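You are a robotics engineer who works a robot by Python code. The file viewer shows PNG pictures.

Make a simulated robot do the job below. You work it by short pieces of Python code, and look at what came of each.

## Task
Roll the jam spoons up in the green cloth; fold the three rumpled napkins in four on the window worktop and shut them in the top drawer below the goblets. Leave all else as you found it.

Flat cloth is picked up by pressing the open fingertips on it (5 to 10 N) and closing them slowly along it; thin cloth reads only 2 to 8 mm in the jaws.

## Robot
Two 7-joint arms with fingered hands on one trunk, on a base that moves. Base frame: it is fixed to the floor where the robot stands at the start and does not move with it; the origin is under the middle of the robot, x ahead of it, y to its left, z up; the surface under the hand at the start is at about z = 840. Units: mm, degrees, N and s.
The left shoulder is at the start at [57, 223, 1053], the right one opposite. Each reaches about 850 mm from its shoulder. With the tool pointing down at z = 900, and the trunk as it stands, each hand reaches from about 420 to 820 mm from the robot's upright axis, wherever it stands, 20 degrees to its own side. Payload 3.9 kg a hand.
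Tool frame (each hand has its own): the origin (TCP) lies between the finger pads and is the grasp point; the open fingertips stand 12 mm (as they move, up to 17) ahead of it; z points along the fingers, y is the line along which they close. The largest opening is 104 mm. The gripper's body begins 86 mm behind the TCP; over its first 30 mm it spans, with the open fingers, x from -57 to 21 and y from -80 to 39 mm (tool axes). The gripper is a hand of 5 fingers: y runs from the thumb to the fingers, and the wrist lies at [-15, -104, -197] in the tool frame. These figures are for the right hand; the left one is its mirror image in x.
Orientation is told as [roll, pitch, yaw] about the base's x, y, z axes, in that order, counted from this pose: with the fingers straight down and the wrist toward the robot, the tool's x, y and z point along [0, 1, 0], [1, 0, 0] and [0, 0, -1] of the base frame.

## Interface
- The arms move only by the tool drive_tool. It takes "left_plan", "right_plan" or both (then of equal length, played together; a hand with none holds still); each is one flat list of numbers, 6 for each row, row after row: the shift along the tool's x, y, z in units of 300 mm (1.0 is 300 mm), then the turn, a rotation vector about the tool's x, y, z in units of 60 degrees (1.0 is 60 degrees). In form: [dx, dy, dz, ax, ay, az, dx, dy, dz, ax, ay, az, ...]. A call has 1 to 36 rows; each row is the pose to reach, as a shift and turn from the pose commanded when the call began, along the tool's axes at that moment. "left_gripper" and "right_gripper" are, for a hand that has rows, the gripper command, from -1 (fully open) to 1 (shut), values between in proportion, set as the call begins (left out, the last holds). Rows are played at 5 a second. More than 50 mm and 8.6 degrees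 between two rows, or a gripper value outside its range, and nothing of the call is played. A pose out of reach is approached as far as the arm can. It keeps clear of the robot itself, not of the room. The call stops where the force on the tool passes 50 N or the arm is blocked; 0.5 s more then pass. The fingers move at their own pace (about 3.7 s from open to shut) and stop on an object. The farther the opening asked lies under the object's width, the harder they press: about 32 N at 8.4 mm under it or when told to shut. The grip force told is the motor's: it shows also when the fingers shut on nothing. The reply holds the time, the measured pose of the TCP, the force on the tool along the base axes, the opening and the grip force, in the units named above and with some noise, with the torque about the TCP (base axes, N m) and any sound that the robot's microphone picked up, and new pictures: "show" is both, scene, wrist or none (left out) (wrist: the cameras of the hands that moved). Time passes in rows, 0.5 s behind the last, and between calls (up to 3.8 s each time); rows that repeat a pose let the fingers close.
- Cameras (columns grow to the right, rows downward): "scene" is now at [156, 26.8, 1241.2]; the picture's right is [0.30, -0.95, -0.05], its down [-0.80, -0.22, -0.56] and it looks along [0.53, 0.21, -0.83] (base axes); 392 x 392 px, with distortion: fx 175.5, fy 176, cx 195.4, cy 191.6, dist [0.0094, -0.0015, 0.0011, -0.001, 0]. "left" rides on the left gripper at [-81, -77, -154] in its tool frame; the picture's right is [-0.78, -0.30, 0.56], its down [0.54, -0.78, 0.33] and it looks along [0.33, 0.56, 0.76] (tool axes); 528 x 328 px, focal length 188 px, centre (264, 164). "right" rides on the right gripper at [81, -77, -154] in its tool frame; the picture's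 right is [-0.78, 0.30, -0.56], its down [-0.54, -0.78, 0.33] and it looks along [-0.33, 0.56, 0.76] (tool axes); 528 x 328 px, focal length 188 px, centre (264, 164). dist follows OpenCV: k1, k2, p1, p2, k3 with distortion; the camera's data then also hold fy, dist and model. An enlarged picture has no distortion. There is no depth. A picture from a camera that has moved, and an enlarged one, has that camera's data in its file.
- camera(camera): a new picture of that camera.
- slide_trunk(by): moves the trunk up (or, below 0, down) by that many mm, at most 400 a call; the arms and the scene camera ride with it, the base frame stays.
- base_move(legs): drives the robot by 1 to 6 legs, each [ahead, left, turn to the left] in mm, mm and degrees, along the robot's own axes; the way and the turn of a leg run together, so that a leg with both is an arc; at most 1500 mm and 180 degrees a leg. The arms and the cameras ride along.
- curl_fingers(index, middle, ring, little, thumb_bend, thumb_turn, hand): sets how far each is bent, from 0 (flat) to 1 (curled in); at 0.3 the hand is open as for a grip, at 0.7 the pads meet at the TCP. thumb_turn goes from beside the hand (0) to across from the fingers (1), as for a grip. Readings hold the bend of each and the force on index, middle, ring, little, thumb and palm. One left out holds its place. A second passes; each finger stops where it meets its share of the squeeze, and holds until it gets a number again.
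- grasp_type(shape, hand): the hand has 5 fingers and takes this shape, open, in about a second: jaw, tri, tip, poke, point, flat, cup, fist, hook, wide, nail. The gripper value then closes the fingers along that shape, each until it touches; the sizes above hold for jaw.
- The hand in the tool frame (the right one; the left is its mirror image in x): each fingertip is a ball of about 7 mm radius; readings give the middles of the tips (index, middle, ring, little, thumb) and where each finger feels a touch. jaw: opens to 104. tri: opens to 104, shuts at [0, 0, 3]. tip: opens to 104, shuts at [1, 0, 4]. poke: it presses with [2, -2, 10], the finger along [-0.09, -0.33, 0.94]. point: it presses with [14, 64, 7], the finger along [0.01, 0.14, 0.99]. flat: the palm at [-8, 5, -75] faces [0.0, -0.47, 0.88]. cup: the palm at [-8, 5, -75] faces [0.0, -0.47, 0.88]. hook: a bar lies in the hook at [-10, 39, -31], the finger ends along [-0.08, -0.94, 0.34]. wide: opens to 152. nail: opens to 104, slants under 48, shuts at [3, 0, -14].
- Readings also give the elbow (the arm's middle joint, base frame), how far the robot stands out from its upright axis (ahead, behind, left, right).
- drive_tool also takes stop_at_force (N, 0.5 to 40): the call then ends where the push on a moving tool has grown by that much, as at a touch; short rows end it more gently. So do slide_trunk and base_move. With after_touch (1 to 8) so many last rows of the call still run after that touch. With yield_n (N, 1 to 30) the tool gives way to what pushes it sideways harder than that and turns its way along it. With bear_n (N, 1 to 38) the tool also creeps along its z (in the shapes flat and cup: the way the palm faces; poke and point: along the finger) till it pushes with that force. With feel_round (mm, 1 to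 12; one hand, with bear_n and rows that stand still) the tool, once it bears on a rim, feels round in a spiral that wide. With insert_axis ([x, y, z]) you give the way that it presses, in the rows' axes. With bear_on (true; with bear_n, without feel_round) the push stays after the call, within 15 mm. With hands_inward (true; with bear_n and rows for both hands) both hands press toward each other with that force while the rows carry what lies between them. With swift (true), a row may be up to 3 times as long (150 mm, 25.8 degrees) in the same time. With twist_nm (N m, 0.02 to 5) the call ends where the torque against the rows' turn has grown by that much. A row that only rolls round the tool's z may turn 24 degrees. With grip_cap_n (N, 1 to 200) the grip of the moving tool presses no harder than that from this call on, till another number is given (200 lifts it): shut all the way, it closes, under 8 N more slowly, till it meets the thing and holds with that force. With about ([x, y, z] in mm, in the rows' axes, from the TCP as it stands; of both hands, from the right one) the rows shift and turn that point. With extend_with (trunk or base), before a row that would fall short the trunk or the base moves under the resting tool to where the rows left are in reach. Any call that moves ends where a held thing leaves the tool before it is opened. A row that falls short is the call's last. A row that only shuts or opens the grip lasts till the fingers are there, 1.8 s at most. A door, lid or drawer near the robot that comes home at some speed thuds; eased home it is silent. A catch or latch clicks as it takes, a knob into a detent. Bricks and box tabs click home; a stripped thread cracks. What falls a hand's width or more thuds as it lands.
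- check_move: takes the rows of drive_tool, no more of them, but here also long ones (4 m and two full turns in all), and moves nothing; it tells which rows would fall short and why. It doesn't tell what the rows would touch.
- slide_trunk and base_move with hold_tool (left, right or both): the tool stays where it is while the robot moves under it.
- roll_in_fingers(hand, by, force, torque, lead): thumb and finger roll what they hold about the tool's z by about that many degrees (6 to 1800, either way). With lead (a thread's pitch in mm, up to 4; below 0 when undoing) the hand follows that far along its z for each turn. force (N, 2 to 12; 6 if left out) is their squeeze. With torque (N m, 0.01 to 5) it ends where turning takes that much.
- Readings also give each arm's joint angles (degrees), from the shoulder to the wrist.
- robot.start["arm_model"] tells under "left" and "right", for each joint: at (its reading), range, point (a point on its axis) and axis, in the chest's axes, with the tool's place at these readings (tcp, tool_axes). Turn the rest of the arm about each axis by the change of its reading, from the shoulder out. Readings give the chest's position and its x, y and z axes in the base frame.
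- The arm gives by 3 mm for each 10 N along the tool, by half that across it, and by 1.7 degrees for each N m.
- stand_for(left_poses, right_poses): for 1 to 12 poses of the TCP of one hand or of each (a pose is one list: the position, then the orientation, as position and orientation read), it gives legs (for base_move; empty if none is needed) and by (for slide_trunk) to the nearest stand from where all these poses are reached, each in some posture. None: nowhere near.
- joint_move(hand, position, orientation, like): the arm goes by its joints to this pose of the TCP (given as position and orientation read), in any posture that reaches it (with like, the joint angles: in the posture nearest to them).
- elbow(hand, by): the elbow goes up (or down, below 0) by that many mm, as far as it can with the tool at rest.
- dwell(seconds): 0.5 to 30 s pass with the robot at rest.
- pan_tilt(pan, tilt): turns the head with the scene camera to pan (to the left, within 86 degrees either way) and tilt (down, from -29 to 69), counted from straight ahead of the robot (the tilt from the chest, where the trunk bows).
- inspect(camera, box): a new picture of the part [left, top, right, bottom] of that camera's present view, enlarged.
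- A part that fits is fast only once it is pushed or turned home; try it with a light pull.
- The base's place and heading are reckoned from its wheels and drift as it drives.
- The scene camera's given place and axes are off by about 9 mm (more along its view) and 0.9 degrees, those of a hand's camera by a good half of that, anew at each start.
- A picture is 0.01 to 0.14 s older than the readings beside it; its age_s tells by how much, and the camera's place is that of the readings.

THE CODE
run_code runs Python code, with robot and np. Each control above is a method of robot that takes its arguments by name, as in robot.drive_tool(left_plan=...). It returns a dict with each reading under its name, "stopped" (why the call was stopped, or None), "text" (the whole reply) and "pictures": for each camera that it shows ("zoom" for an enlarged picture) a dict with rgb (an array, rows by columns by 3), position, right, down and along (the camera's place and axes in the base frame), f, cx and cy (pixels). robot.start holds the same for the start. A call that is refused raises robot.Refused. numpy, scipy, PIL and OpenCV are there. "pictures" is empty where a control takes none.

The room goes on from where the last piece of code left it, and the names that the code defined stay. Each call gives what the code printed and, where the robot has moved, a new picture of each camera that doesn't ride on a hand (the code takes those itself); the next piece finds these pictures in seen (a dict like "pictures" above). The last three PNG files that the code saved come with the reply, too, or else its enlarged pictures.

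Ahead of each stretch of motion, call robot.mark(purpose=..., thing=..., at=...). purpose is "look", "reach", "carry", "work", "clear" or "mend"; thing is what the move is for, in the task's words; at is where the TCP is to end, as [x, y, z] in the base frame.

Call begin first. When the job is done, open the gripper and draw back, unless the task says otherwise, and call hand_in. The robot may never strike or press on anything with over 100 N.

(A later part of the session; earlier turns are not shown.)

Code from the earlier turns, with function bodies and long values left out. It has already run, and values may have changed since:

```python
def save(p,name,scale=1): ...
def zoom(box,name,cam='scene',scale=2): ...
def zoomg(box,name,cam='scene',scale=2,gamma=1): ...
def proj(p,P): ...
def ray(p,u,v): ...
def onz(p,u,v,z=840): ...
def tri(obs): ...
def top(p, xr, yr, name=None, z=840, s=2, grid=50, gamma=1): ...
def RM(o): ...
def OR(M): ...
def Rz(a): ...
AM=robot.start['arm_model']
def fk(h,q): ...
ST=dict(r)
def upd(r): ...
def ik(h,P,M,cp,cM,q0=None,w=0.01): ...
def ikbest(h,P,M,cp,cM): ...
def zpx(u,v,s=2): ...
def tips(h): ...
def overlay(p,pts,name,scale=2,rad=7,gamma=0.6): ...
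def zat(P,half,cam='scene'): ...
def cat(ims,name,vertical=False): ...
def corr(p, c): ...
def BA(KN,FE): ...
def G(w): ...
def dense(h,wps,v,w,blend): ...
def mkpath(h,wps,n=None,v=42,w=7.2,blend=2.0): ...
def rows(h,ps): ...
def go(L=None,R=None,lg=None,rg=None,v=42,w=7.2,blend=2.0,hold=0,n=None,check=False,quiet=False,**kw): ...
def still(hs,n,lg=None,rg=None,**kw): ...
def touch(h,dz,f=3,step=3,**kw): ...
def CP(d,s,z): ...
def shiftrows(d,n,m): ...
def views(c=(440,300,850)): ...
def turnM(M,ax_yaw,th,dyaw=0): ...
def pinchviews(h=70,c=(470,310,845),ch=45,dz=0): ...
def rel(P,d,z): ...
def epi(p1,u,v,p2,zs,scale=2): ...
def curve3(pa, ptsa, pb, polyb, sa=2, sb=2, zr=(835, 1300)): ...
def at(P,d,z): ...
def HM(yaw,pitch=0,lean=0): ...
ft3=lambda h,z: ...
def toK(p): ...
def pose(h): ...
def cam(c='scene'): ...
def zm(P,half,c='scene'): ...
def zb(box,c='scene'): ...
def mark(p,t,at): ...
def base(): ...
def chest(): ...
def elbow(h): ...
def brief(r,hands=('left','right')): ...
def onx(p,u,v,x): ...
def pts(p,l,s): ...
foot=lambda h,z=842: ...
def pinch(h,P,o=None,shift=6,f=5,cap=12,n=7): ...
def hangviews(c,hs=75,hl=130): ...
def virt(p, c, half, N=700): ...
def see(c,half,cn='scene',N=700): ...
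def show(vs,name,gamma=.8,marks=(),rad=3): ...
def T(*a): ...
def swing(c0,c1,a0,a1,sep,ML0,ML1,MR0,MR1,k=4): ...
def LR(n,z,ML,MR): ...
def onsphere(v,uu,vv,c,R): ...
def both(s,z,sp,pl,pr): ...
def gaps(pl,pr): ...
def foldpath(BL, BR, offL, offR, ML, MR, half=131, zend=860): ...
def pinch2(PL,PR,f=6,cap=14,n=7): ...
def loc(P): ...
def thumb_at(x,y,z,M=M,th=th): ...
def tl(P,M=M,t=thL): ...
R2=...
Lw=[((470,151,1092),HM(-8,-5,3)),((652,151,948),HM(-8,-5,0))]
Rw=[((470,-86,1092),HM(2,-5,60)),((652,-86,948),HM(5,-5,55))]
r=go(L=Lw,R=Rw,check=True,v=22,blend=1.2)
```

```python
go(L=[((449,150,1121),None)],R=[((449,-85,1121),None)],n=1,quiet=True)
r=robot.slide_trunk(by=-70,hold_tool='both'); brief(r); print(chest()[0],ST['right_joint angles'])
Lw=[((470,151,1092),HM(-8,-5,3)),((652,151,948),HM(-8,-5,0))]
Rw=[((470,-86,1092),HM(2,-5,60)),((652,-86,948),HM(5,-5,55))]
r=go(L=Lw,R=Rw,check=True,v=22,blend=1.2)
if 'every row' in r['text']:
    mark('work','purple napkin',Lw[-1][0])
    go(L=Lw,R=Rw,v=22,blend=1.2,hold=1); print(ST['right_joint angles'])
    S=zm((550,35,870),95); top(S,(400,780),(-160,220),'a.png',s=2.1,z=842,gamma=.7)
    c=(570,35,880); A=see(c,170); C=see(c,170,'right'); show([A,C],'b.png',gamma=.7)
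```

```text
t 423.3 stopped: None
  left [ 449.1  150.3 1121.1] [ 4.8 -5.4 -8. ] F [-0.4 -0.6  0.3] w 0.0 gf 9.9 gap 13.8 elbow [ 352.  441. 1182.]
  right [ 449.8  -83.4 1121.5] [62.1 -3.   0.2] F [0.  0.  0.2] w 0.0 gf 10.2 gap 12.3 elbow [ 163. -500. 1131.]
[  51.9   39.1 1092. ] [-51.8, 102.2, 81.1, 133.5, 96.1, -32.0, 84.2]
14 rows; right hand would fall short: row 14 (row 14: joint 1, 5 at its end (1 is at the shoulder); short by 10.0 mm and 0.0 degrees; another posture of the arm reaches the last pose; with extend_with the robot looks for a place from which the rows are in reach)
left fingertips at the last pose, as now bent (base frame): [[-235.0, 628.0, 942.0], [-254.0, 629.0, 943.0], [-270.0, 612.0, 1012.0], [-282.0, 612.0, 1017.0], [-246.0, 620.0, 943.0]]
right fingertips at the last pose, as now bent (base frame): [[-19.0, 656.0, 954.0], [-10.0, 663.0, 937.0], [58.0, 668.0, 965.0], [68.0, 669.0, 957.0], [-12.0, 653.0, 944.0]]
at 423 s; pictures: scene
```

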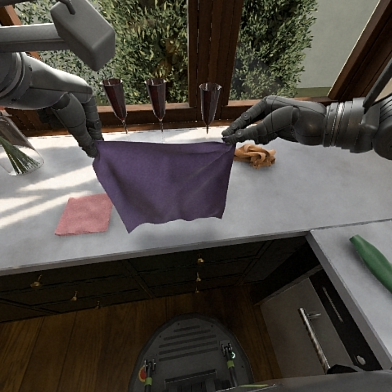

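```python
for o in [(15,-12,50),(25,-18,42),(10,-20,55),(0,5,50),(10,0,40),(20,5,55),(5,-5,65)]:
    Rw=[((470,-86,1092),HM(2,-5,60)),((652,-86,948),HM(*o))]
    R2=Rw+[((585,-86,949),HM(20,-14,46)),((530,-86,926),HM(38,-24,34)),((490,-86,888),HM(52,-30,22)),((476,-86,860),HM(62,-34,12))]
    r=robot.check_move(right_plan=rows('right',mkpath('right',Rw,14,22,7.2,1.2))); print(o,r['text'].split('\n')[0][:120])
    r=robot.check_move(right_plan=rows('right',mkpath('right',R2,28,22,7.2,1.2))); print('      ',r['text'].split('\n')[0][:120])
```

```text
(15, -12, 50) right hand would fall short: row 12, 13, 14 (row 12: joint 1, 5 at its end (1 is at the shoulder); short by 9.0 mm and 1
       right hand would fall short: row 14, 15, 16, 17, 18, 21, 22, 23, 24, 25, 26, 27, 28 (row 14: joint 1, 5 at its end (1 is
(25, -18, 42) right hand would fall short: row 12, 13, 14 (row 12: joint 1, 5 at its end (1 is at the shoulder); short by 17.0 mm and 
       right hand would fall short: row 14, 15, 16, 17, 18, 21, 22, 23, 24, 25, 26, 27, 28 (row 14: joint 1, 5 at its end (1 is
(10, -20, 55) right hand would fall short: row 10, 11, 12, 13, 14 (row 10: joint 1, 5 at its end (1 is at the shoulder); short by 6.0 
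       right hand would fall short: row 12, 13, 14, 15, 16, 17, 18, 21, 22, 23, 24, 25, 26, 27, 28 (row 12: joint 1, 5 at its e
(0, 5, 50) every row is in reach
       right hand would fall short: row 21, 22, 23, 24, 25, 26, 27, 28 (row 21: joint 1, 5 at its end (1 is at the shoulder); s
(10, 0, 40) every row is in reach
       right hand would fall short: row 21, 22, 23, 24, 25, 26, 27, 28 (row 21: joint 1, 5 at its end (1 is at the shoulder); s
(20, 5, 55) right hand would fall short: row 13, 14 (row 13: joint 1, 5 at its end (1 is at the shoulder); short by 22.0 mm and 2.0 
       right hand would fall short: row 14, 15, 16, 17, 21, 22, 23, 24, 25, 26, 27, 28 (row 14: joint 1, 5 at its end (1 is at 
(5, -5, 65) right hand would fall short: row 11, 12, 13, 14 (row 11: joint 1, 5 at its end (1 is at the shoulder); short by 21.0 mm 
       right hand would fall short: row 12, 13, 14, 15, 16, 17, 18, 21, 22, 23, 24, 25, 26, 27, 28 (row 12: joint 1, 5 at its e
at 424 s; pictures: scene
```

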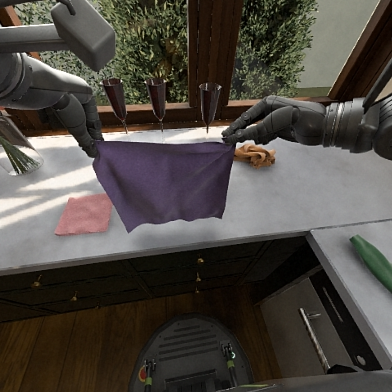

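```python
cp,cM=chest(); rng=np.random.default_rng(0); rg=np.array(AM['right']['range'])
def sols(h,P,M,N=40,w=1e-4):
    out=[]; rg=np.array(AM[h]['range'])
    for i in range(N):
        q,e,el=ik(h,P,M,cp,cM,rng.uniform(rg[:,0],rg[:,1]),w)
        if e<1: out.append((q,el))
    return sorted(out,key=lambda t:(t[0][1]>90,t[0][5]>0,t[1][2]))
for nm,P,M in [('now',*pose('right')),('far',(652,-86,948),HM(5,-5,55)),('end',(476,-86,860),HM(62,-34,12)),('end2',(476,-86,860),HM(30,-25,30))]:
    print(nm); ss=sols('right',np.array(P,float),M)
    for q,el in ss[::max(1,len(ss)//9)]: print('  ',q.round(),el.round())
q0=np.array(ST['right_joint angles']); P0,M0=pose('right')
best=[]
for q,el in sols('right',P0,M0,60):
    if q[1]<90:
        dev=[cM@fk('right',q0+(q-q0)*t)[0]-cM@fk('right',q0)[0] for t in np.linspace(0,1,21)]
        dev=np.array(dev); best.append((np.linalg.norm(dev,axis=1).max(),q.round(),dev.min(0).round(),dev.max(0).round()))
for b in sorted(best,key=lambda t:t[0])[:5]: print(b)
```

```text
now
   [  54.   21.    7.  133.   72. -103.   76.] [ 324. -307.  895.]
   [ 56.  54. -12. 133.  83. -68.  84.] [ 246. -448.  973.]
   [ 71.  71. -36. 133.  89. -49.  85.] [ 200. -490. 1050.]
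   [ 165.   72. -141.  133.  105.  -20.   79.] [ 142. -492. 1188.]
   [  53.   42.   -4.  133. -100.   81.  -98.] [ 275. -406.  935.]
   [ 66.  68. -29. 133. -92.  53. -95.] [ 209. -485. 1035.]
   [111.  78. -80. 133. -86.  36. -95.] [ 171. -501. 1112.]
   [ -6. 113.  28. 133. 113. -14.  73.] [ 133. -483. 1216.]
   [   4.  128.   11.  133. -146.   -7.  -24.] [ 115. -442. 1289.]
   [  4. 129.  10. 133.  42.   8. 149.] [ 114. -438. 1295.]
far
   [ 48.   6.   7.  89.  53. -86.  22.] [ 317. -225.  856.]
   [ 50.  28. -18.  89.  73. -65.  33.] [ 301. -335.  889.]
   [ 64.  45. -48.  89.  91. -43.  37.] [ 296. -406.  966.]
   [ 92.  52. -91.  89. 120. -23.  26.] [ 303. -432. 1068.]
   [ 118.   45. -132.   89. -161.  -15.  -36.] [ 317. -407. 1163.]
   [  56.   38.  -33.   89.  -98.   53. -144.] [ 297. -378.  926.]
   [  82.   51.  -77.   89.  -71.   29. -147.] [ 300. -429. 1036.]
   [ 113.   47. -123.   89.   -4.   14.  164.] [ 313. -417. 1142.]
   [ -57.  139.   39.   89. -138.  -18.  -54.] [ 322. -392. 1187.]
   [-53. 143.  31.  89.  57.  22. 115.] [ 327. -374. 1208.]
end
   [  26.   -4.   22.  113.   68. -109.  -44.] [ 214. -167.  785.]
   [ 28.  51. -25. 113. 107. -50. -41.] [ 180. -434.  895.]
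   [ 73.  67. -86. 113. 149. -26. -71.] [ 217. -481. 1030.]
   [ 110.   62. -132.  113. -161.  -24. -114.] [ 251. -468. 1113.]
   [ 118.   57. -144.  113. -144.  -27. -128.] [ 265. -456. 1140.]
   [ 119.   57. -145.  113. -143.  -27. -129.] [ 266. -454. 1143.]
   [ 21.  26.  -1. 113. -91.  77. 143.] [ 177. -329.  807.]
   [ 47.  63. -54. 113. -54.  34. 127.] [ 198. -471.  973.]
   [ 102.   65. -121.  113.    5.   23.   78.] [ 241. -475. 1090.]
   [ -50.  138.   15.  113. -116.  -41. -149.] [ 303. -402. 1204.]
end2
   [ 14.  21.   3. 123.  69. -74.  -5.] [ 147. -303.  787.]
   [ 20.  50. -20. 123.  79. -43.   5.] [ 151. -433.  883.]
   [ 76.  71. -92. 123.  84.  -8.  17.] [ 202. -489. 1043.]
   [  97.   69. -116.  123.   30.   -1.   75.] [ 218. -486. 1079.]
   [ 109.   66. -131.  123.  -83.   -6. -170.] [ 231. -479. 1106.]
   [  38.   65.  -46.  123.  -97.   24. -170.] [ 174. -477.  965.]
   [  52.   69.  -64.  123.  -96.   17. -167.] [ 186. -485. 1000.]
   [  69.   71.  -84.  123.  -96.   11. -164.] [ 197. -489. 1031.]
   [ -63.  117.   39.  123.  -84.  -11. -166.] [ 242. -471. 1129.]
   [ -50.  130.   20.  123.  -83.  -26. -160.] [ 276. -434. 1187.]
   [-49. 132.  17. 123.  98.  29.  21.] [ 282. -425. 1197.]
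(np.float64(67.45359755177626), array([ 167.,   71., -143.,  133.,  106.,  -19.,   78.]), array([ -7., -66.,  -1.]), array([11., 22., 18.]))
(np.float64(68.94526366106197), array([ 163.,   73., -138.,  133.,  104.,  -21.,   80.]), array([ -5., -67.,  -1.]), array([11., 16., 17.]))
(np.float64(69.20061452795481), array([ 162.,   73., -137.,  133.,  103.,  -21.,   80.]), array([ -4., -68.,  -1.]), array([11., 14., 16.]))
(np.float64(69.30670316848405), array([ 162.,   73., -137.,  133.,  103.,  -22.,   80.]), array([ -4., -68.,  -1.]), array([11., 14., 16.]))
(np.float64(80.63184258147876), array([ 90.,  76., -58., 133.,  92., -41.,  85.]), array([  0., -79.,  -1.]), array([14.,  0.,  3.]))
at 424 s; pictures: none, as the robot has not moved
```

```python
for far in [(0,5,50),(8,0,45)]:
  for o in [(10,-10,40),(0,-15,40),(15,-15,30),(0,-25,30),(20,-20,20),(0,0,45),(25,-10,30)]:
    R2=[((470,-86,1092),HM(2,-2,58)),((652,-86,948),HM(*far))]
    for t,(x,z) in zip([.2,.5,.8,1],[(585,949),(530,926),(490,888),(476,862)]): R2.append(((x,-86,z),HM(*(np.array(far)*(1-t)+np.array(o)*t))))
    r=robot.check_move(right_plan=rows('right',mkpath('right',R2,28,22,7.2,1.2))); print(far,o,r['text'].split('\n')[0][:130])
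```

```text
(0, 5, 50) (10, -10, 40) every row is in reach
(0, 5, 50) (0, -15, 40) every row is in reach
(0, 5, 50) (15, -15, 30) every row is in reach
(0, 5, 50) (0, -25, 30) every row is in reach
(0, 5, 50) (20, -20, 20) every row is in reach
(0, 5, 50) (0, 0, 45) every row is in reach
(0, 5, 50) (25, -10, 30) every row is in reach
(8, 0, 45) (10, -10, 40) every row is in reach
(8, 0, 45) (0, -15, 40) every row is in reach
(8, 0, 45) (15, -15, 30) every row is in reach
(8, 0, 45) (0, -25, 30) every row is in reach
(8, 0, 45) (20, -20, 20) every row is in reach
(8, 0, 45) (0, 0, 45) every row is in reach
(8, 0, 45) (25, -10, 30) every row is in reach
at 424 s; pictures: scene
```

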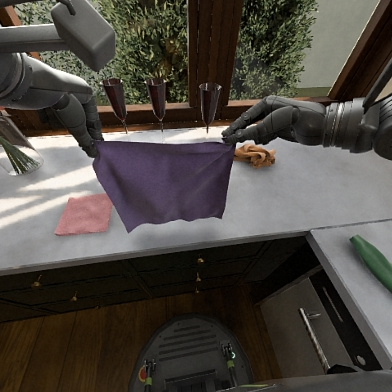

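```python
Lw=[((470,151,1092),HM(-8,-5,3)),((652,151,948),HM(-8,-5,0))]
Rw=[((470,-86,1092),HM(2,-2,58)),((652,-86,948),HM(0,5,50))]
r=go(L=Lw,R=Rw,check=True,v=22,blend=1.2)
if 'every row' in r['text']:
    mark('work','purple napkin',Lw[-1][0])
    go(L=Lw,R=Rw,v=22,blend=1.2,hold=1); print(ST['right_joint angles'])
    S=zm((550,35,870),100); top(S,(400,780),(-160,220),'a.png',s=2.1,z=842,gamma=.7)
    c=(570,35,880); A=see(c,170); C=see(c,170,'right'); show([A,C],'b.png',gamma=.7)
```

```text
14 rows; every row is in reach
left fingertips at the last pose, as now bent (base frame): [[-235.0, 628.0, 942.0], [-254.0, 629.0, 943.0], [-270.0, 612.0, 1012.0], [-282.0, 612.0, 1017.0], [-246.0, 620.0, 943.0]]
right fingertips at the last pose, as now bent (base frame): [[-19.0, 658.0, 953.0], [-8.0, 661.0, 936.0], [56.0, 665.0, 971.0], [67.0, 664.0, 965.0], [-12.0, 653.0, 945.0]]
t 426.9 stopped: None
  left [652.2 151.2 947.3] [ 0.3 -4.8 -7.8] F [-0.4 -2.1  0.3] w 0.0 gf 9.9 gap 13.8 elbow [ 372.  434. 1085.]
  right [652.3 -85.4 947.3] [50.2  5.   0. ] F [-0.1  1.   0.5] w 0.0 gf 9.7 gap 11.9 elbow [ 315. -412. 1155.]
[-64.1, 133.6, 59.1, 90.8, 127.8, -19.4, 38.9]
at 427 s; pictures: scene, a.png, b.png
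```

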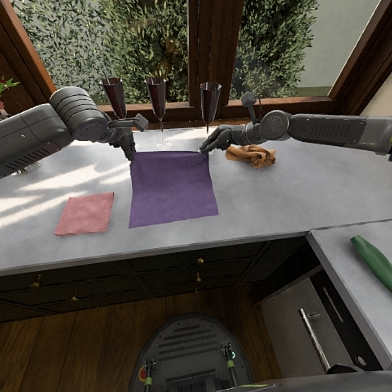

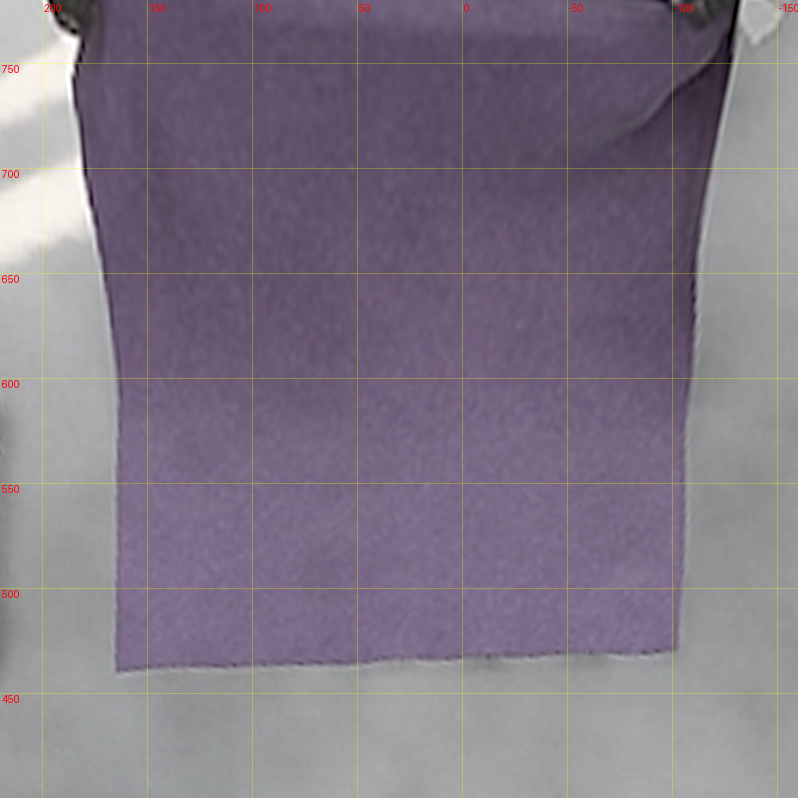

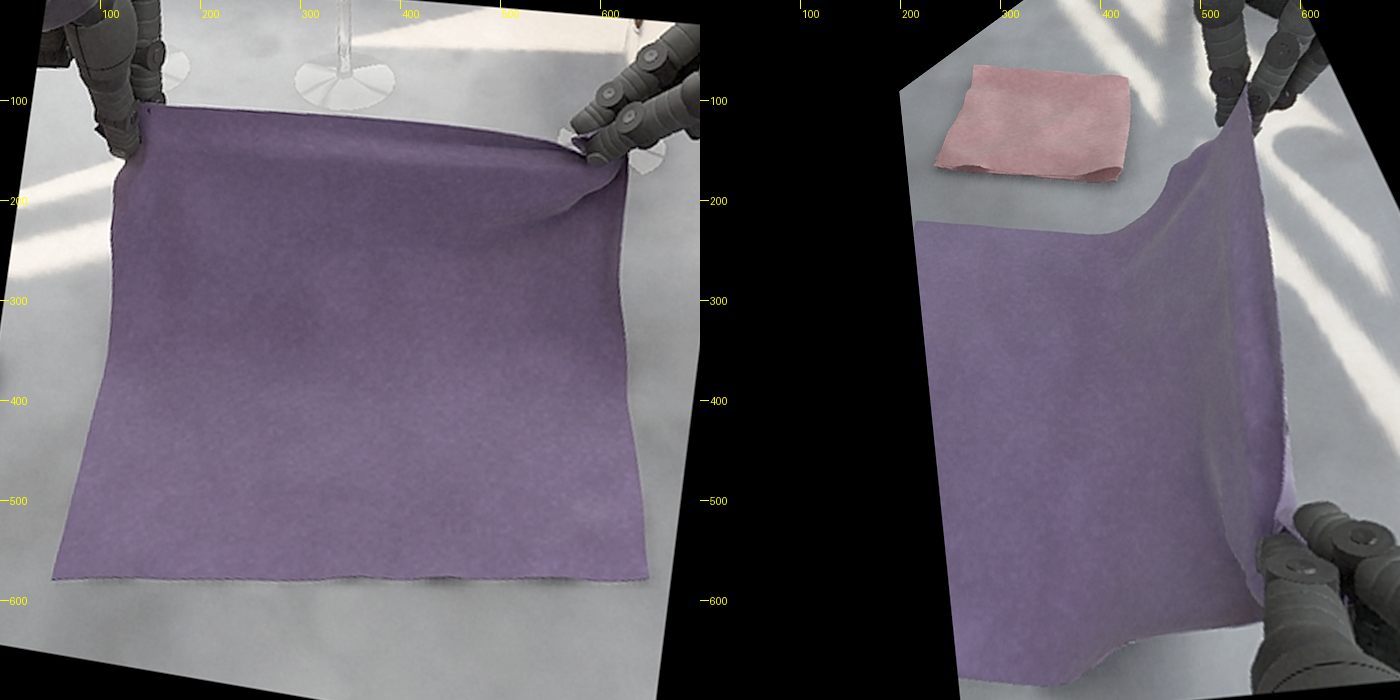

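```python
MLs=[HM(-9,-9,0),HM(-11,-16,-2),HM(-13,-22,-3),HM(-15,-25,-4)]
MRs=[HM(*(np.array([0,5,50])*(1-t)+np.array([20,-20,25])*t)) for t in (.2,.5,.8,1)]
Lw,Rw=foldpath((460,165),(470,-102),(14,10),(17,11),MLs,MRs,half=133,zend=860)
print([np.round(x[0]) for x in Lw],[np.round(x[0]) for x in Rw])
r=go(L=Lw,R=Rw,check=True,v=20,blend=1.2)
if 'every row' in r['text']:
    mark('work','purple napkin',Lw[-1][0])
    go(L=Lw,R=Rw,v=20,blend=1.2,hold=1)
    S=zm((530,30,860),95); top(S,(380,700),(-160,220),'a.png',s=2.3,z=846,gamma=.7)
    A=see(pose('left')[0]+[10,-30,-10],80,'left'); C=see(pose('right')[0]+[10,30,-10],80,'right'); show([A,C],'b.png',gamma=.7)
```

```text
[array([587., 156., 950.]), array([532., 154., 928.]), array([490., 152., 889.]), array([471., 151., 860.])] [array([596., -80., 950.]), array([541., -82., 928.]), array([500., -84., 889.]), array([480., -85., 860.])]
12 rows; every row is in reach
left fingertips at the last pose, as now bent (base frame): [[-208.0, 448.0, 857.0], [-226.0, 451.0, 856.0], [-252.0, 416.0, 915.0], [-264.0, 415.0, 919.0], [-220.0, 442.0, 854.0]]
right fingertips at the last pose, as now bent (base frame): [[4.0, 484.0, 862.0], [17.0, 497.0, 853.0], [69.0, 493.0, 906.0], [80.0, 498.0, 904.0], [15.0, 485.0, 855.0]]
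t 430.0 stopped: None
  left [469.2 151.4 860.4] [ -4.6 -25.  -14.8] F [ 0.1 -5.2  0. ] w 0.0 gf 9.8 gap 13.8 elbow [ 270.  527. 1008.]
  right [480.3 -84.2 862.1] [ 24.6 -20.2  19.9] F [-0.3  4.4  4.4] w 0.0 gf 10.2 gap 11.9 elbow [ 304. -372. 1249.]
at 430 s; pictures: scene, a.png, b.png
```

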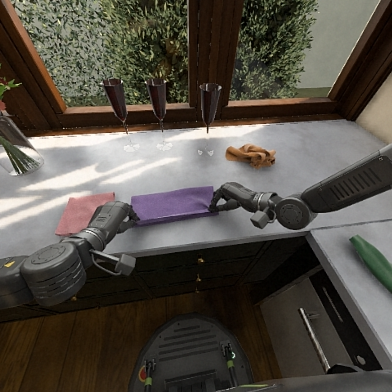

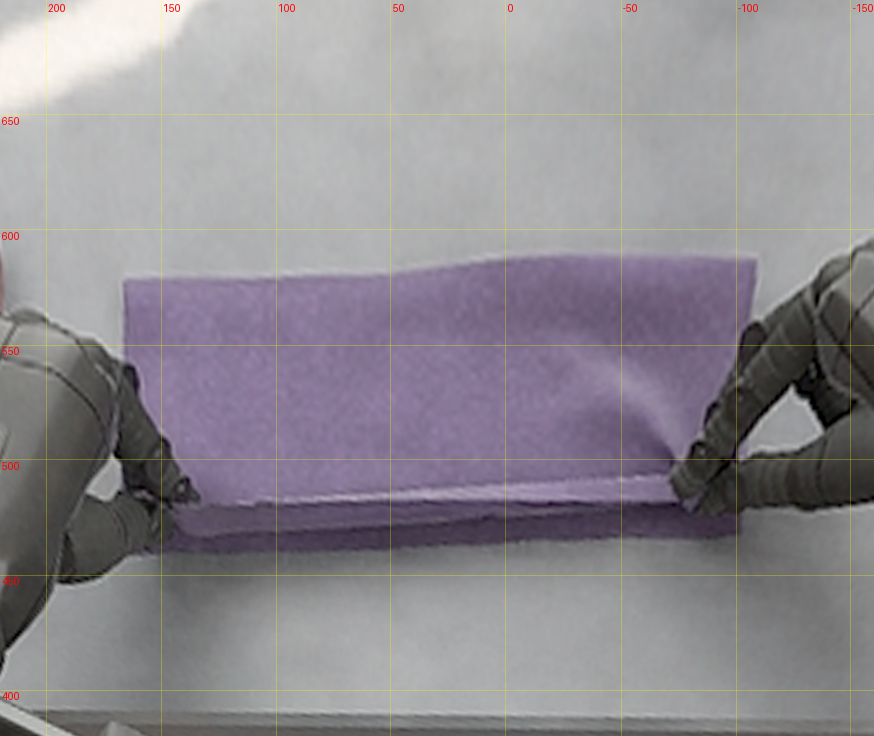

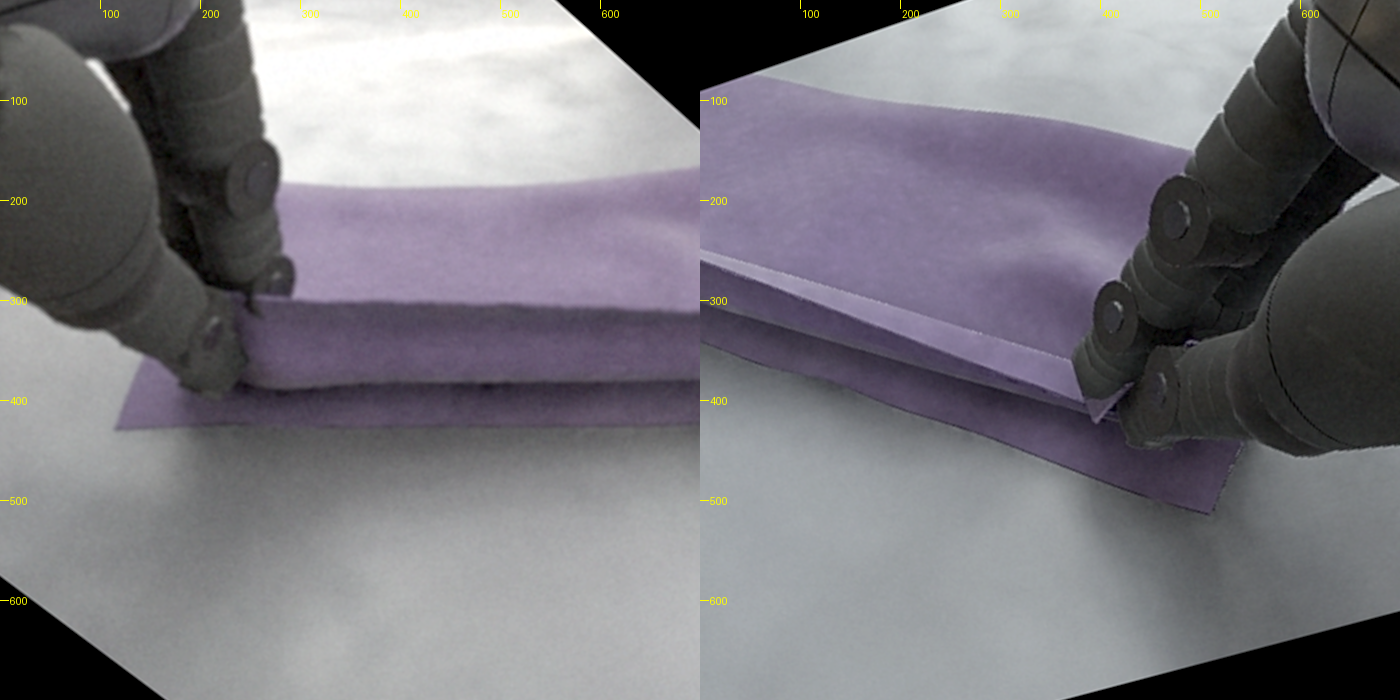

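```python
A=see((530,150,850),80); B=see((530,150,850),80,'right'); show([A,B],'a.png',gamma=.65)
C=see((540,-90,850),80); D=see((540,-90,850),80,'left'); show([C,D],'b.png',gamma=.65)
```

```text
at 430 s; pictures: a.png, b.png
```

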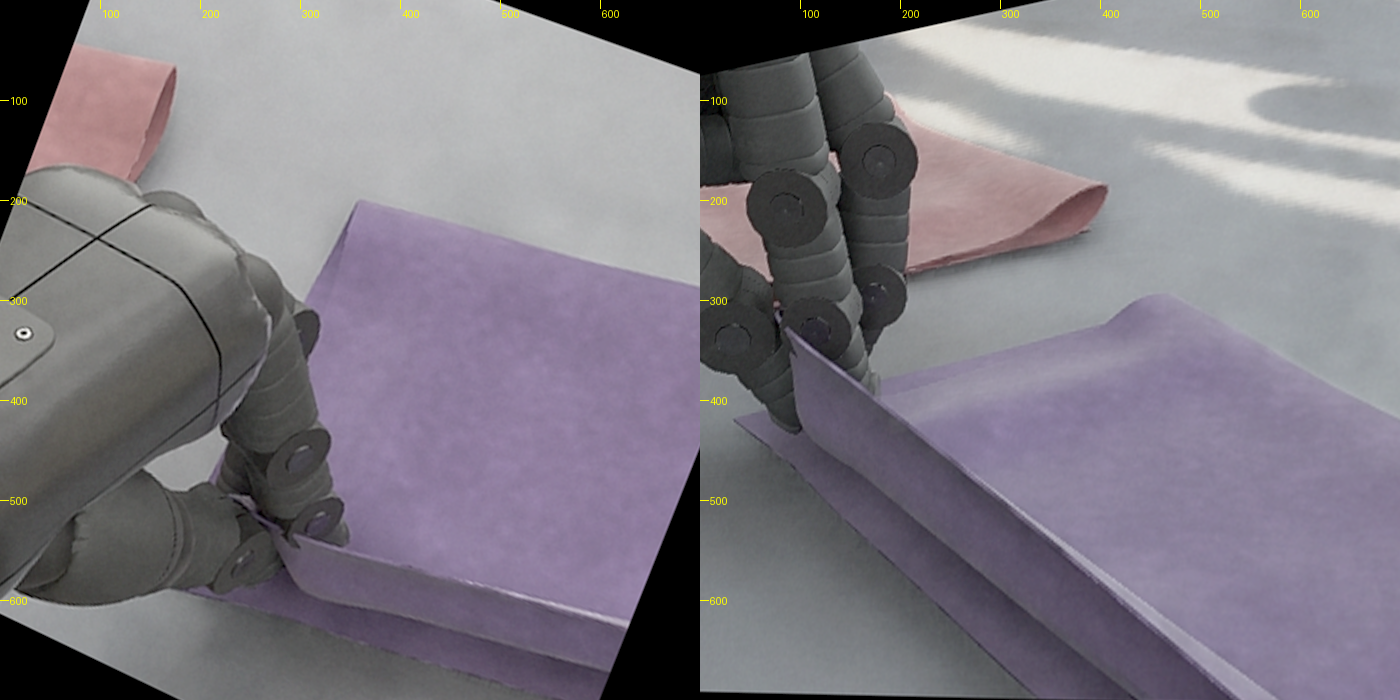

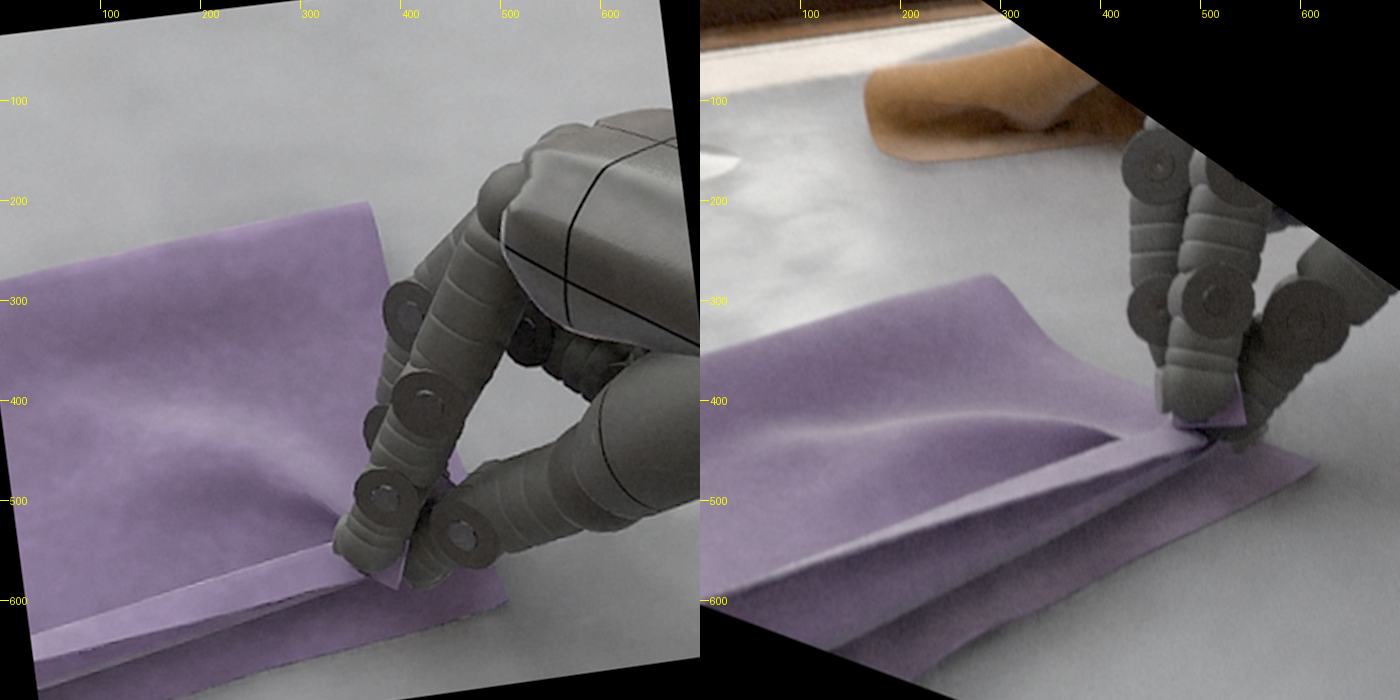

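```python
print(T((A,359,200),(B,475,296)),T((C,369,203),(D,298,276)))
print(T((A,293,545),(B,96,355)),T((A,305,590),(B,112,445)))
print(onz(B,33,420,842),T((C,506,603),(D,619,465)),T((C,400,588),(D,546,425)))
for q in curve3(A,[(400,560),(500,586),(600,615)],B,[(92,335),(200,417),(350,540),(450,630),(525,700)],1,1,(845,890)): print(q)
for q in curve3(A,[(400,618),(500,643),(600,668)],B,[(112,445),(200,520),(300,602),(415,700)],1,1,(835,890)): print(q)
```

```text
(array([577.5, 165. , 846.9]), array([0.2, 0.2])) (array([ 578. , -107. ,  854.6]), array([0.2, 0.2]))
(array([461.9, 136.9, 870.7]), array([0.5, 0.5])) (array([463.8, 135.5, 851.4]), array([0.1, 0.1]))
[461.3 171.7 842. ] (array([ 471. , -102.8,  840.4]), array([1.3, 1.3])) (array([470.8, -78.4, 857. ]), array([1.2, 1.2]))
(array([462.2, 114. , 875.4]), np.float64(0.4))
(array([465.1,  93.6, 872.7]), np.float64(0.3))
(array([466.6,  72.9, 870.8]), np.float64(0.3))
(array([464. , 114.2, 851.8]), np.float64(0.3))
(array([468. ,  93.4, 847.6]), np.float64(0.5))
(array([471.1,  72.2, 844.9]), np.float64(0.1))
at 430 s; pictures: none, as the robot has not moved
```

```python
Lw=[((500,150,900),HM(-13,-22,-3)),((565,152,928),HM(-11,-18,-2)),((520,150,897),HM(-13,-24,-3)),((492,149,861),HM(-15,-28,-4))]
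Rw=[((511,-82,900),HM(17,-16,28)),((576,-80,928),HM(12,-10,34)),((531,-82,897),HM(17,-17,28)),((503,-83,864),HM(20,-22,23))]
r=go(L=Lw,R=Rw,check=True,v=20,blend=1.0)
if 'every row' in r['text']:
    mark('mend','purple napkin',Lw[-1][0])
    go(L=Lw,R=Rw,v=20,blend=1.0,hold=1)
    S=zm((530,30,860),95); top(S,(380,700),(-160,220),'a.png',s=2.3,z=846,gamma=.7)
    B=see((530,150,850),80,'right'); D=see((540,-90,850),80,'left'); show([B,D],'b.png',gamma=.7)
```

```text
12 rows; every row is in reach
left fingertips at the last pose, as now bent (base frame): [[-209.0, 471.0, 858.0], [-227.0, 474.0, 858.0], [-253.0, 435.0, 914.0], [-265.0, 435.0, 918.0], [-221.0, 465.0, 855.0]]
right fingertips at the last pose, as now bent (base frame): [[0.0, 506.0, 863.0], [13.0, 519.0, 855.0], [64.0, 513.0, 908.0], [76.0, 518.0, 906.0], [10.0, 507.0, 857.0]]
t 433.2 stopped: None
  left [493.5 149.4 859.8] [ -3.7 -27.9 -15.1] F [-0.1 -3.1  0.2] w 0.0 gf 10.1 gap 13.8 elbow [ 274.  523. 1001.]
  right [502.9 -83.1 861.9] [ 23.2 -21.4  19.9] F [-0.1  2.2  0.2] w 0.0 gf 10.2 gap 11.9 elbow [ 298. -396. 1224.]
at 433 s; pictures: scene, a.png, b.png
```

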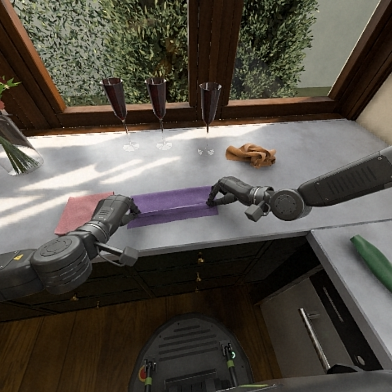

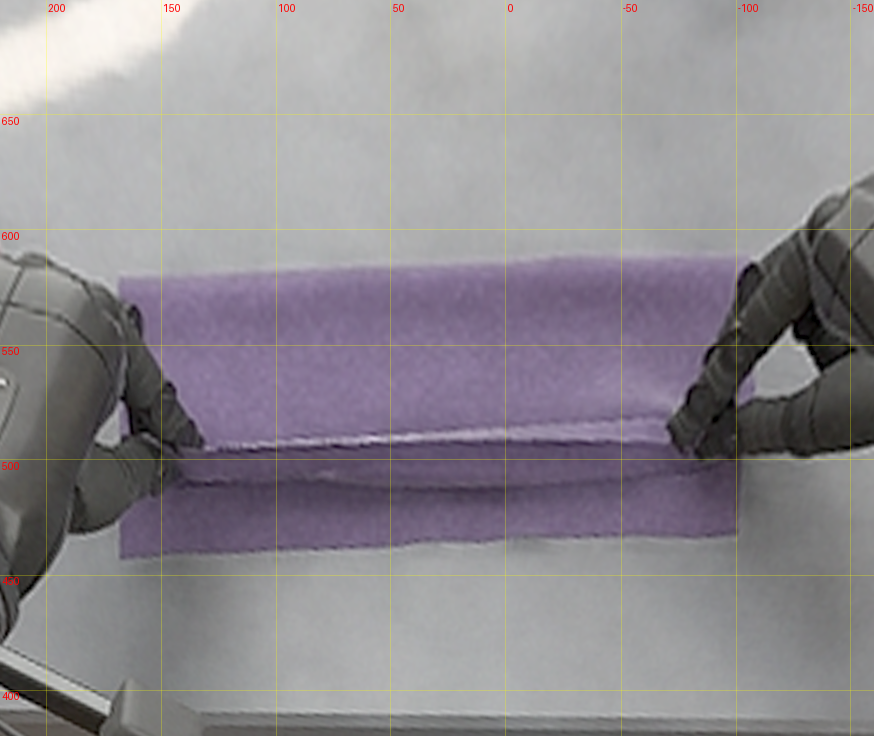

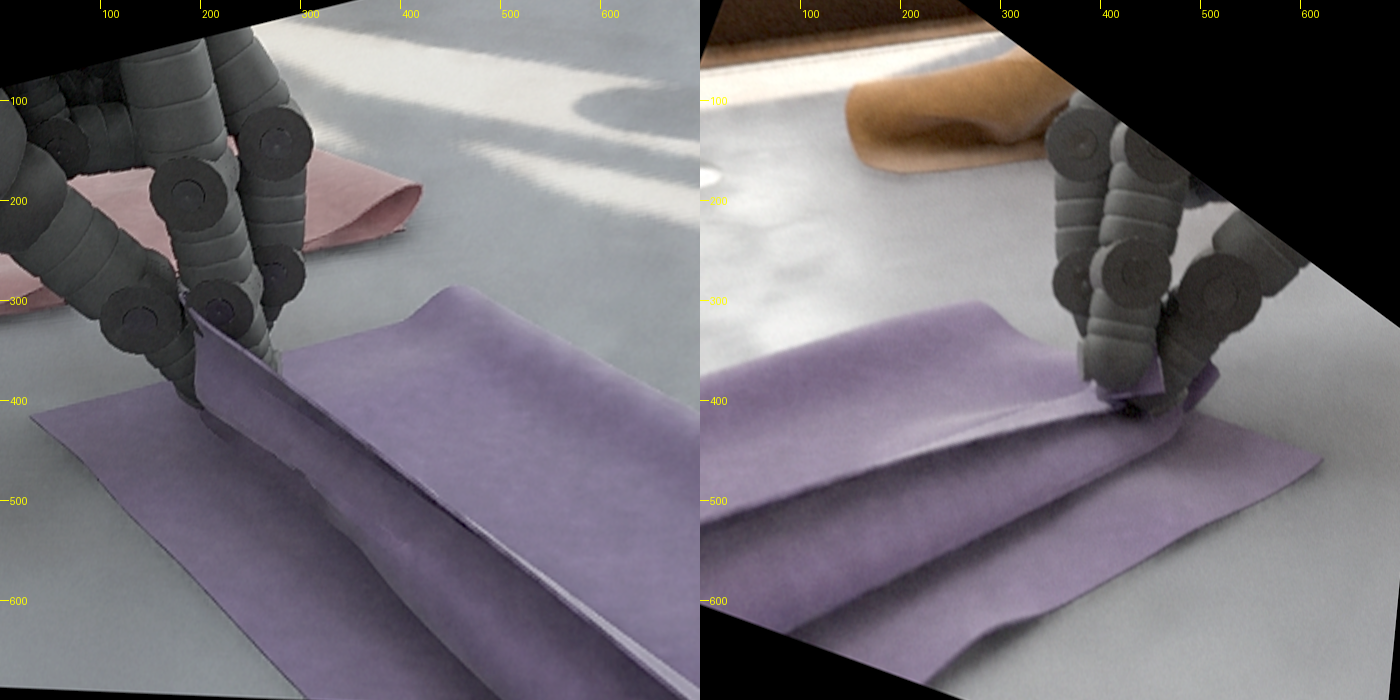

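```python
L1=[((520,150,925),HM(-13,-20,-3)),((585,151,965),HM(-10,-12,-1)),((655,151,945),HM(-8,-5,0))]
R1=[((530,-82,925),HM(16,-15,30)),((593,-81,965),HM(8,-5,40)),((660,-81,945),HM(2,2,47))]
MLs=[HM(-9,-9,0),HM(-11,-17,-2),HM(-13,-24,-3),HM(-15,-28,-4)]
MRs=[HM(*(np.array([2,2,47])*(1-t)+np.array([20,-22,23])*t)) for t in (.2,.5,.8,1)]
L2,R2=foldpath((458,168),(468,-101),(18,31),(19,33),MLs,MRs,half=133,zend=862)
r=go(L=L1+L2,R=R1+R2,check=True,v=20,blend=1.0)
if 'every row' in r['text']:
    mark('mend','purple napkin',L1[-1][0])
    go(L=L1,R=R1,v=22,blend=1.2,hold=1)
    S=zm((550,35,870),100); top(S,(400,780),(-160,220),'a.png',s=2.1,z=842,gamma=.7)
    C=see((570,35,880),170,'right'); show([C],'b.png',gamma=.7)
```

```text
23 rows; every row is in reach
left fingertips at the last pose, as now bent (base frame): [[-210.0, 467.0, 860.0], [-229.0, 470.0, 861.0], [-254.0, 431.0, 916.0], [-267.0, 431.0, 920.0], [-222.0, 461.0, 857.0]]
right fingertips at the last pose, as now bent (base frame): [[-2.0, 503.0, 863.0], [11.0, 516.0, 855.0], [62.0, 510.0, 908.0], [74.0, 515.0, 906.0], [9.0, 505.0, 857.0]]
t 436.0 stopped: None
  left [654.6 150.4 946.3] [-0.  -5.2 -8.1] F [-0.4 -0.9  0.5] w 0.0 gf 9.8 gap 12.2 elbow [ 373.  435. 1086.]
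  right [659.8 -81.9 945.7] [47.2  1.7  2.2] F [-0.1 -0.2  0.1] w 0.0 gf 9.8 gap 11.9 elbow [ 324. -395. 1178.]
at 436 s; pictures: scene, a.png, b.png
```

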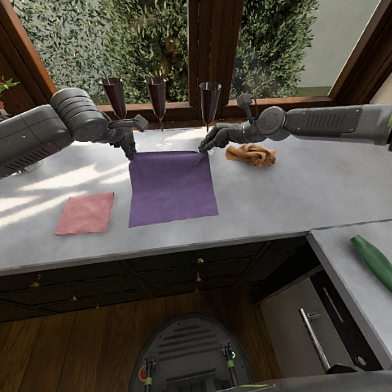

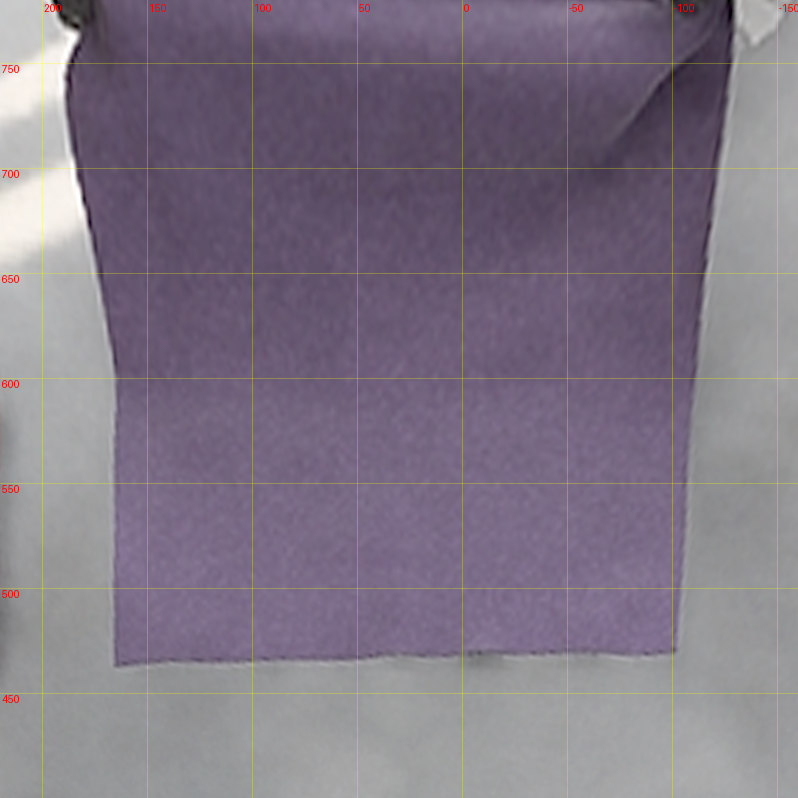

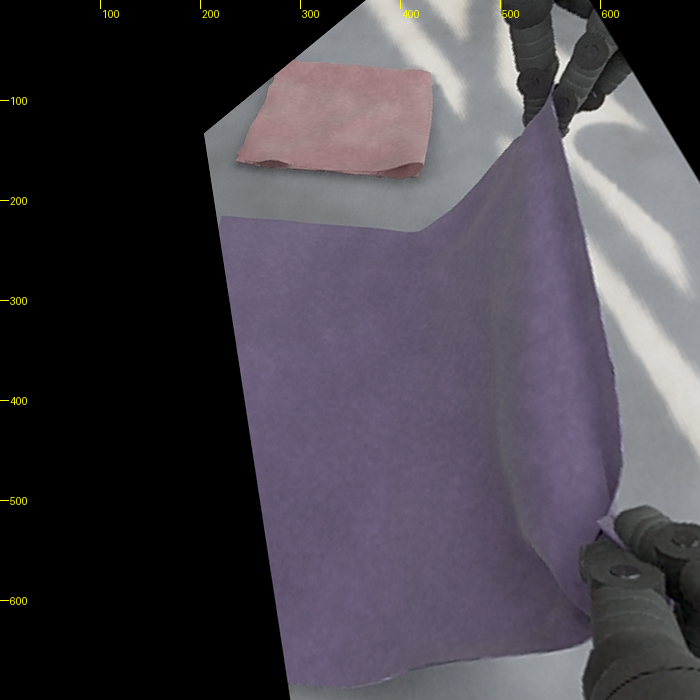

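```python
L2,R2=foldpath((463,165),(470,-102),(15,28),(20,31),MLs,MRs,half=133,zend=862)
mark('work','purple napkin',L2[-1][0])
go(L=L2,R=R2,v=20,blend=1.2,hold=1)
S=zm((530,30,860),95); top(S,(380,700),(-160,220),'a.png',s=2.3,z=846,gamma=.7)
B=see((530,150,850),80,'right'); D=see((540,-90,850),80,'left'); show([B,D],'b.png',gamma=.7)
```

```text
t 439.2 stopped: None
  left [491.5 151.2 861.4] [ -3.9 -27.7 -15. ] F [ 0.3 -3.   0. ] w 0.0 gf 9.6 gap 13.5 elbow [ 274.  525. 1008.]
  right [500.5 -80.  862.3] [ 23.2 -21.7  20.1] F [-0.3  1.9  0.3] w 0.0 gf 9.7 gap 11.9 elbow [ 302. -389. 1228.]
at 439 s; pictures: scene, a.png, b.png
```

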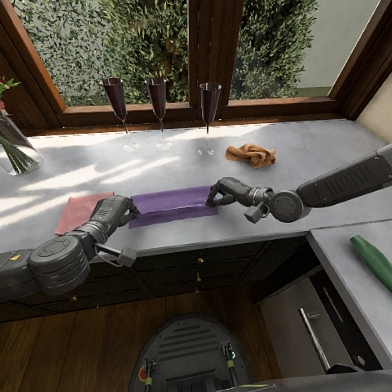

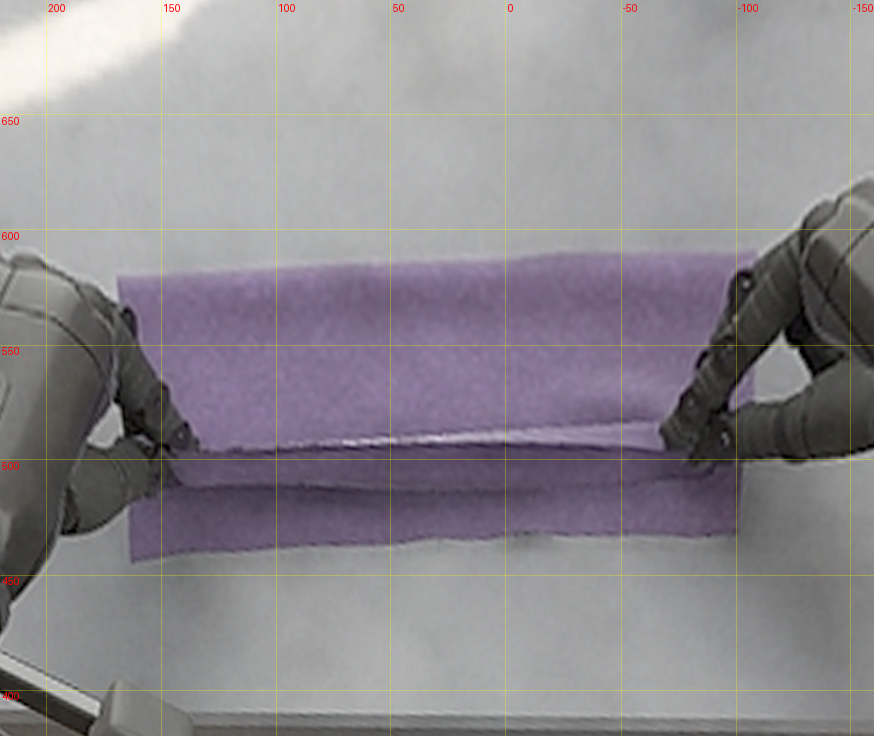

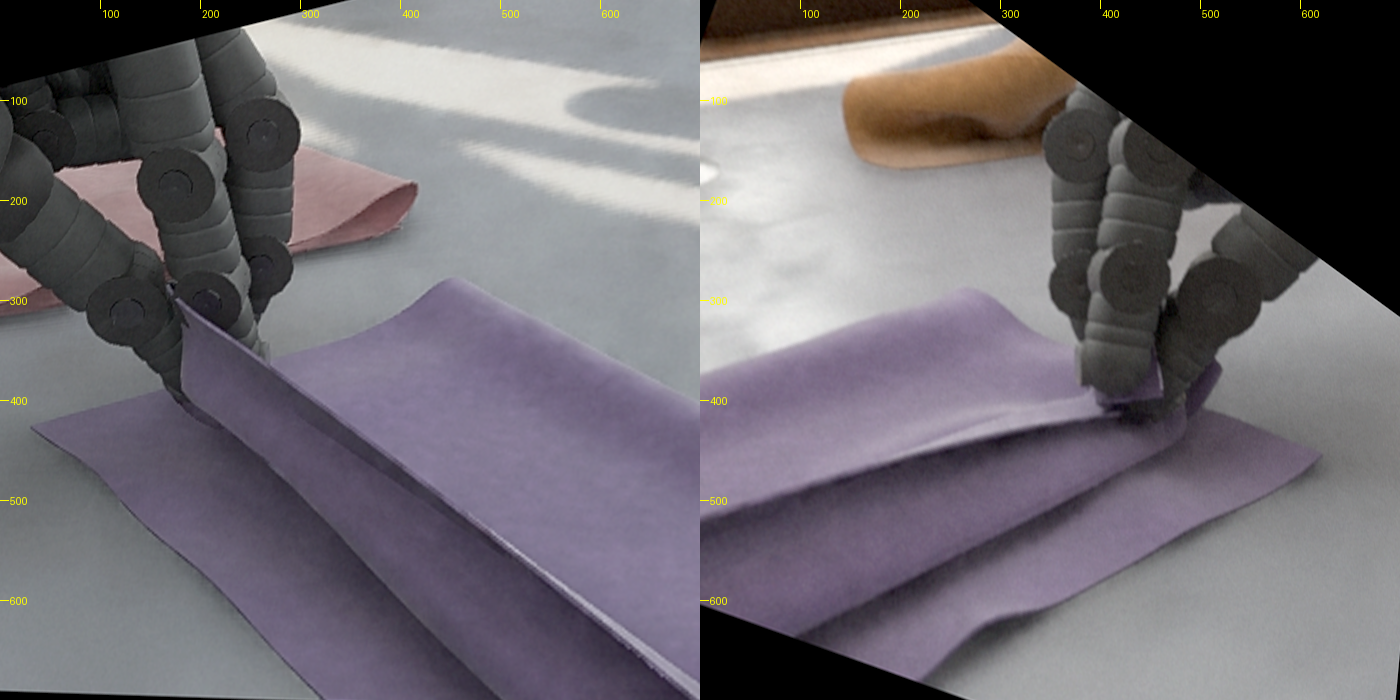

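```python
PL=pose('left')[0]; PR=pose('right')[0]
Lw=[(PL+[-19,-1,-1],HM(-17,-33,-4))]; Rw=[(PR+[-20,0,0],HM(22,-26,20))]
r=go(L=Lw,R=Rw,check=True,v=8)
if 'every row' in r['text']:
    go(L=Lw,R=Rw,v=8,quiet=True)
    PL=pose('left')[0]; PR=pose('right')[0]
    mark('clear','purple napkin',PL+[-10,30,80])
    go(L=[(PL+[-2,0,3],None)],R=[(PR+[-2,0,3],None)],n=2,hold=1,lg=G(14),rg=G(14),quiet=True)
    Lw=[(PL+[-10,10,28],None),(PL+[10,30,90],HM(-35,-18,-3))]; Rw=[(PR+[-10,-10,28],None),(PR+[10,-25,110],HM(22,-15,15))]
    go(L=Lw,R=Rw,v=[10,25],blend=1.2,lg=G(32),rg=G(32),hold=1)
    S=zm((530,30,850),95); top(S,(380,700),(-160,220),'a.png',s=2.3,z=844,gamma=.7)
    A=see((520,30,845),160,'left'); C=see((520,30,845),160,'right'); show([A,C],'b.png',gamma=.7)
```

```text
5 rows; every row is in reach
left fingertips at the last pose, as now bent (base frame): [[-206.0, 450.0, 859.0], [-225.0, 453.0, 859.0], [-252.0, 411.0, 911.0], [-265.0, 411.0, 915.0], [-218.0, 445.0, 855.0]]
right fingertips at the last pose, as now bent (base frame): [[0.0, 483.0, 863.0], [13.0, 497.0, 856.0], [64.0, 486.0, 909.0], [75.0, 491.0, 908.0], [11.0, 485.0, 857.0]]
t 442.9 stopped: None
  left [473.2 149.9 863.4] [ -4.3 -33.4 -16.8] F [ 0.6 -1.3  3.5] w 32.4 gf 0.0 gap 45.3 elbow [256. 534. 998.]
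  right [473.2 -85.4 877. ] [ 19.9 -26.2  21.9] F [ 0.2 -0.  -0.2] w 32.1 gf 0.0 gap 48.3 elbow [ 282. -409. 1228.]
  >> left hand out of reach, approached as far as the arm can: row 2 (row 2: joint 4 at its end (1 is at the shoulder); short by 11.0 mm and 0.0 degrees)
at 443 s; pictures: scene, a.png, b.png
```

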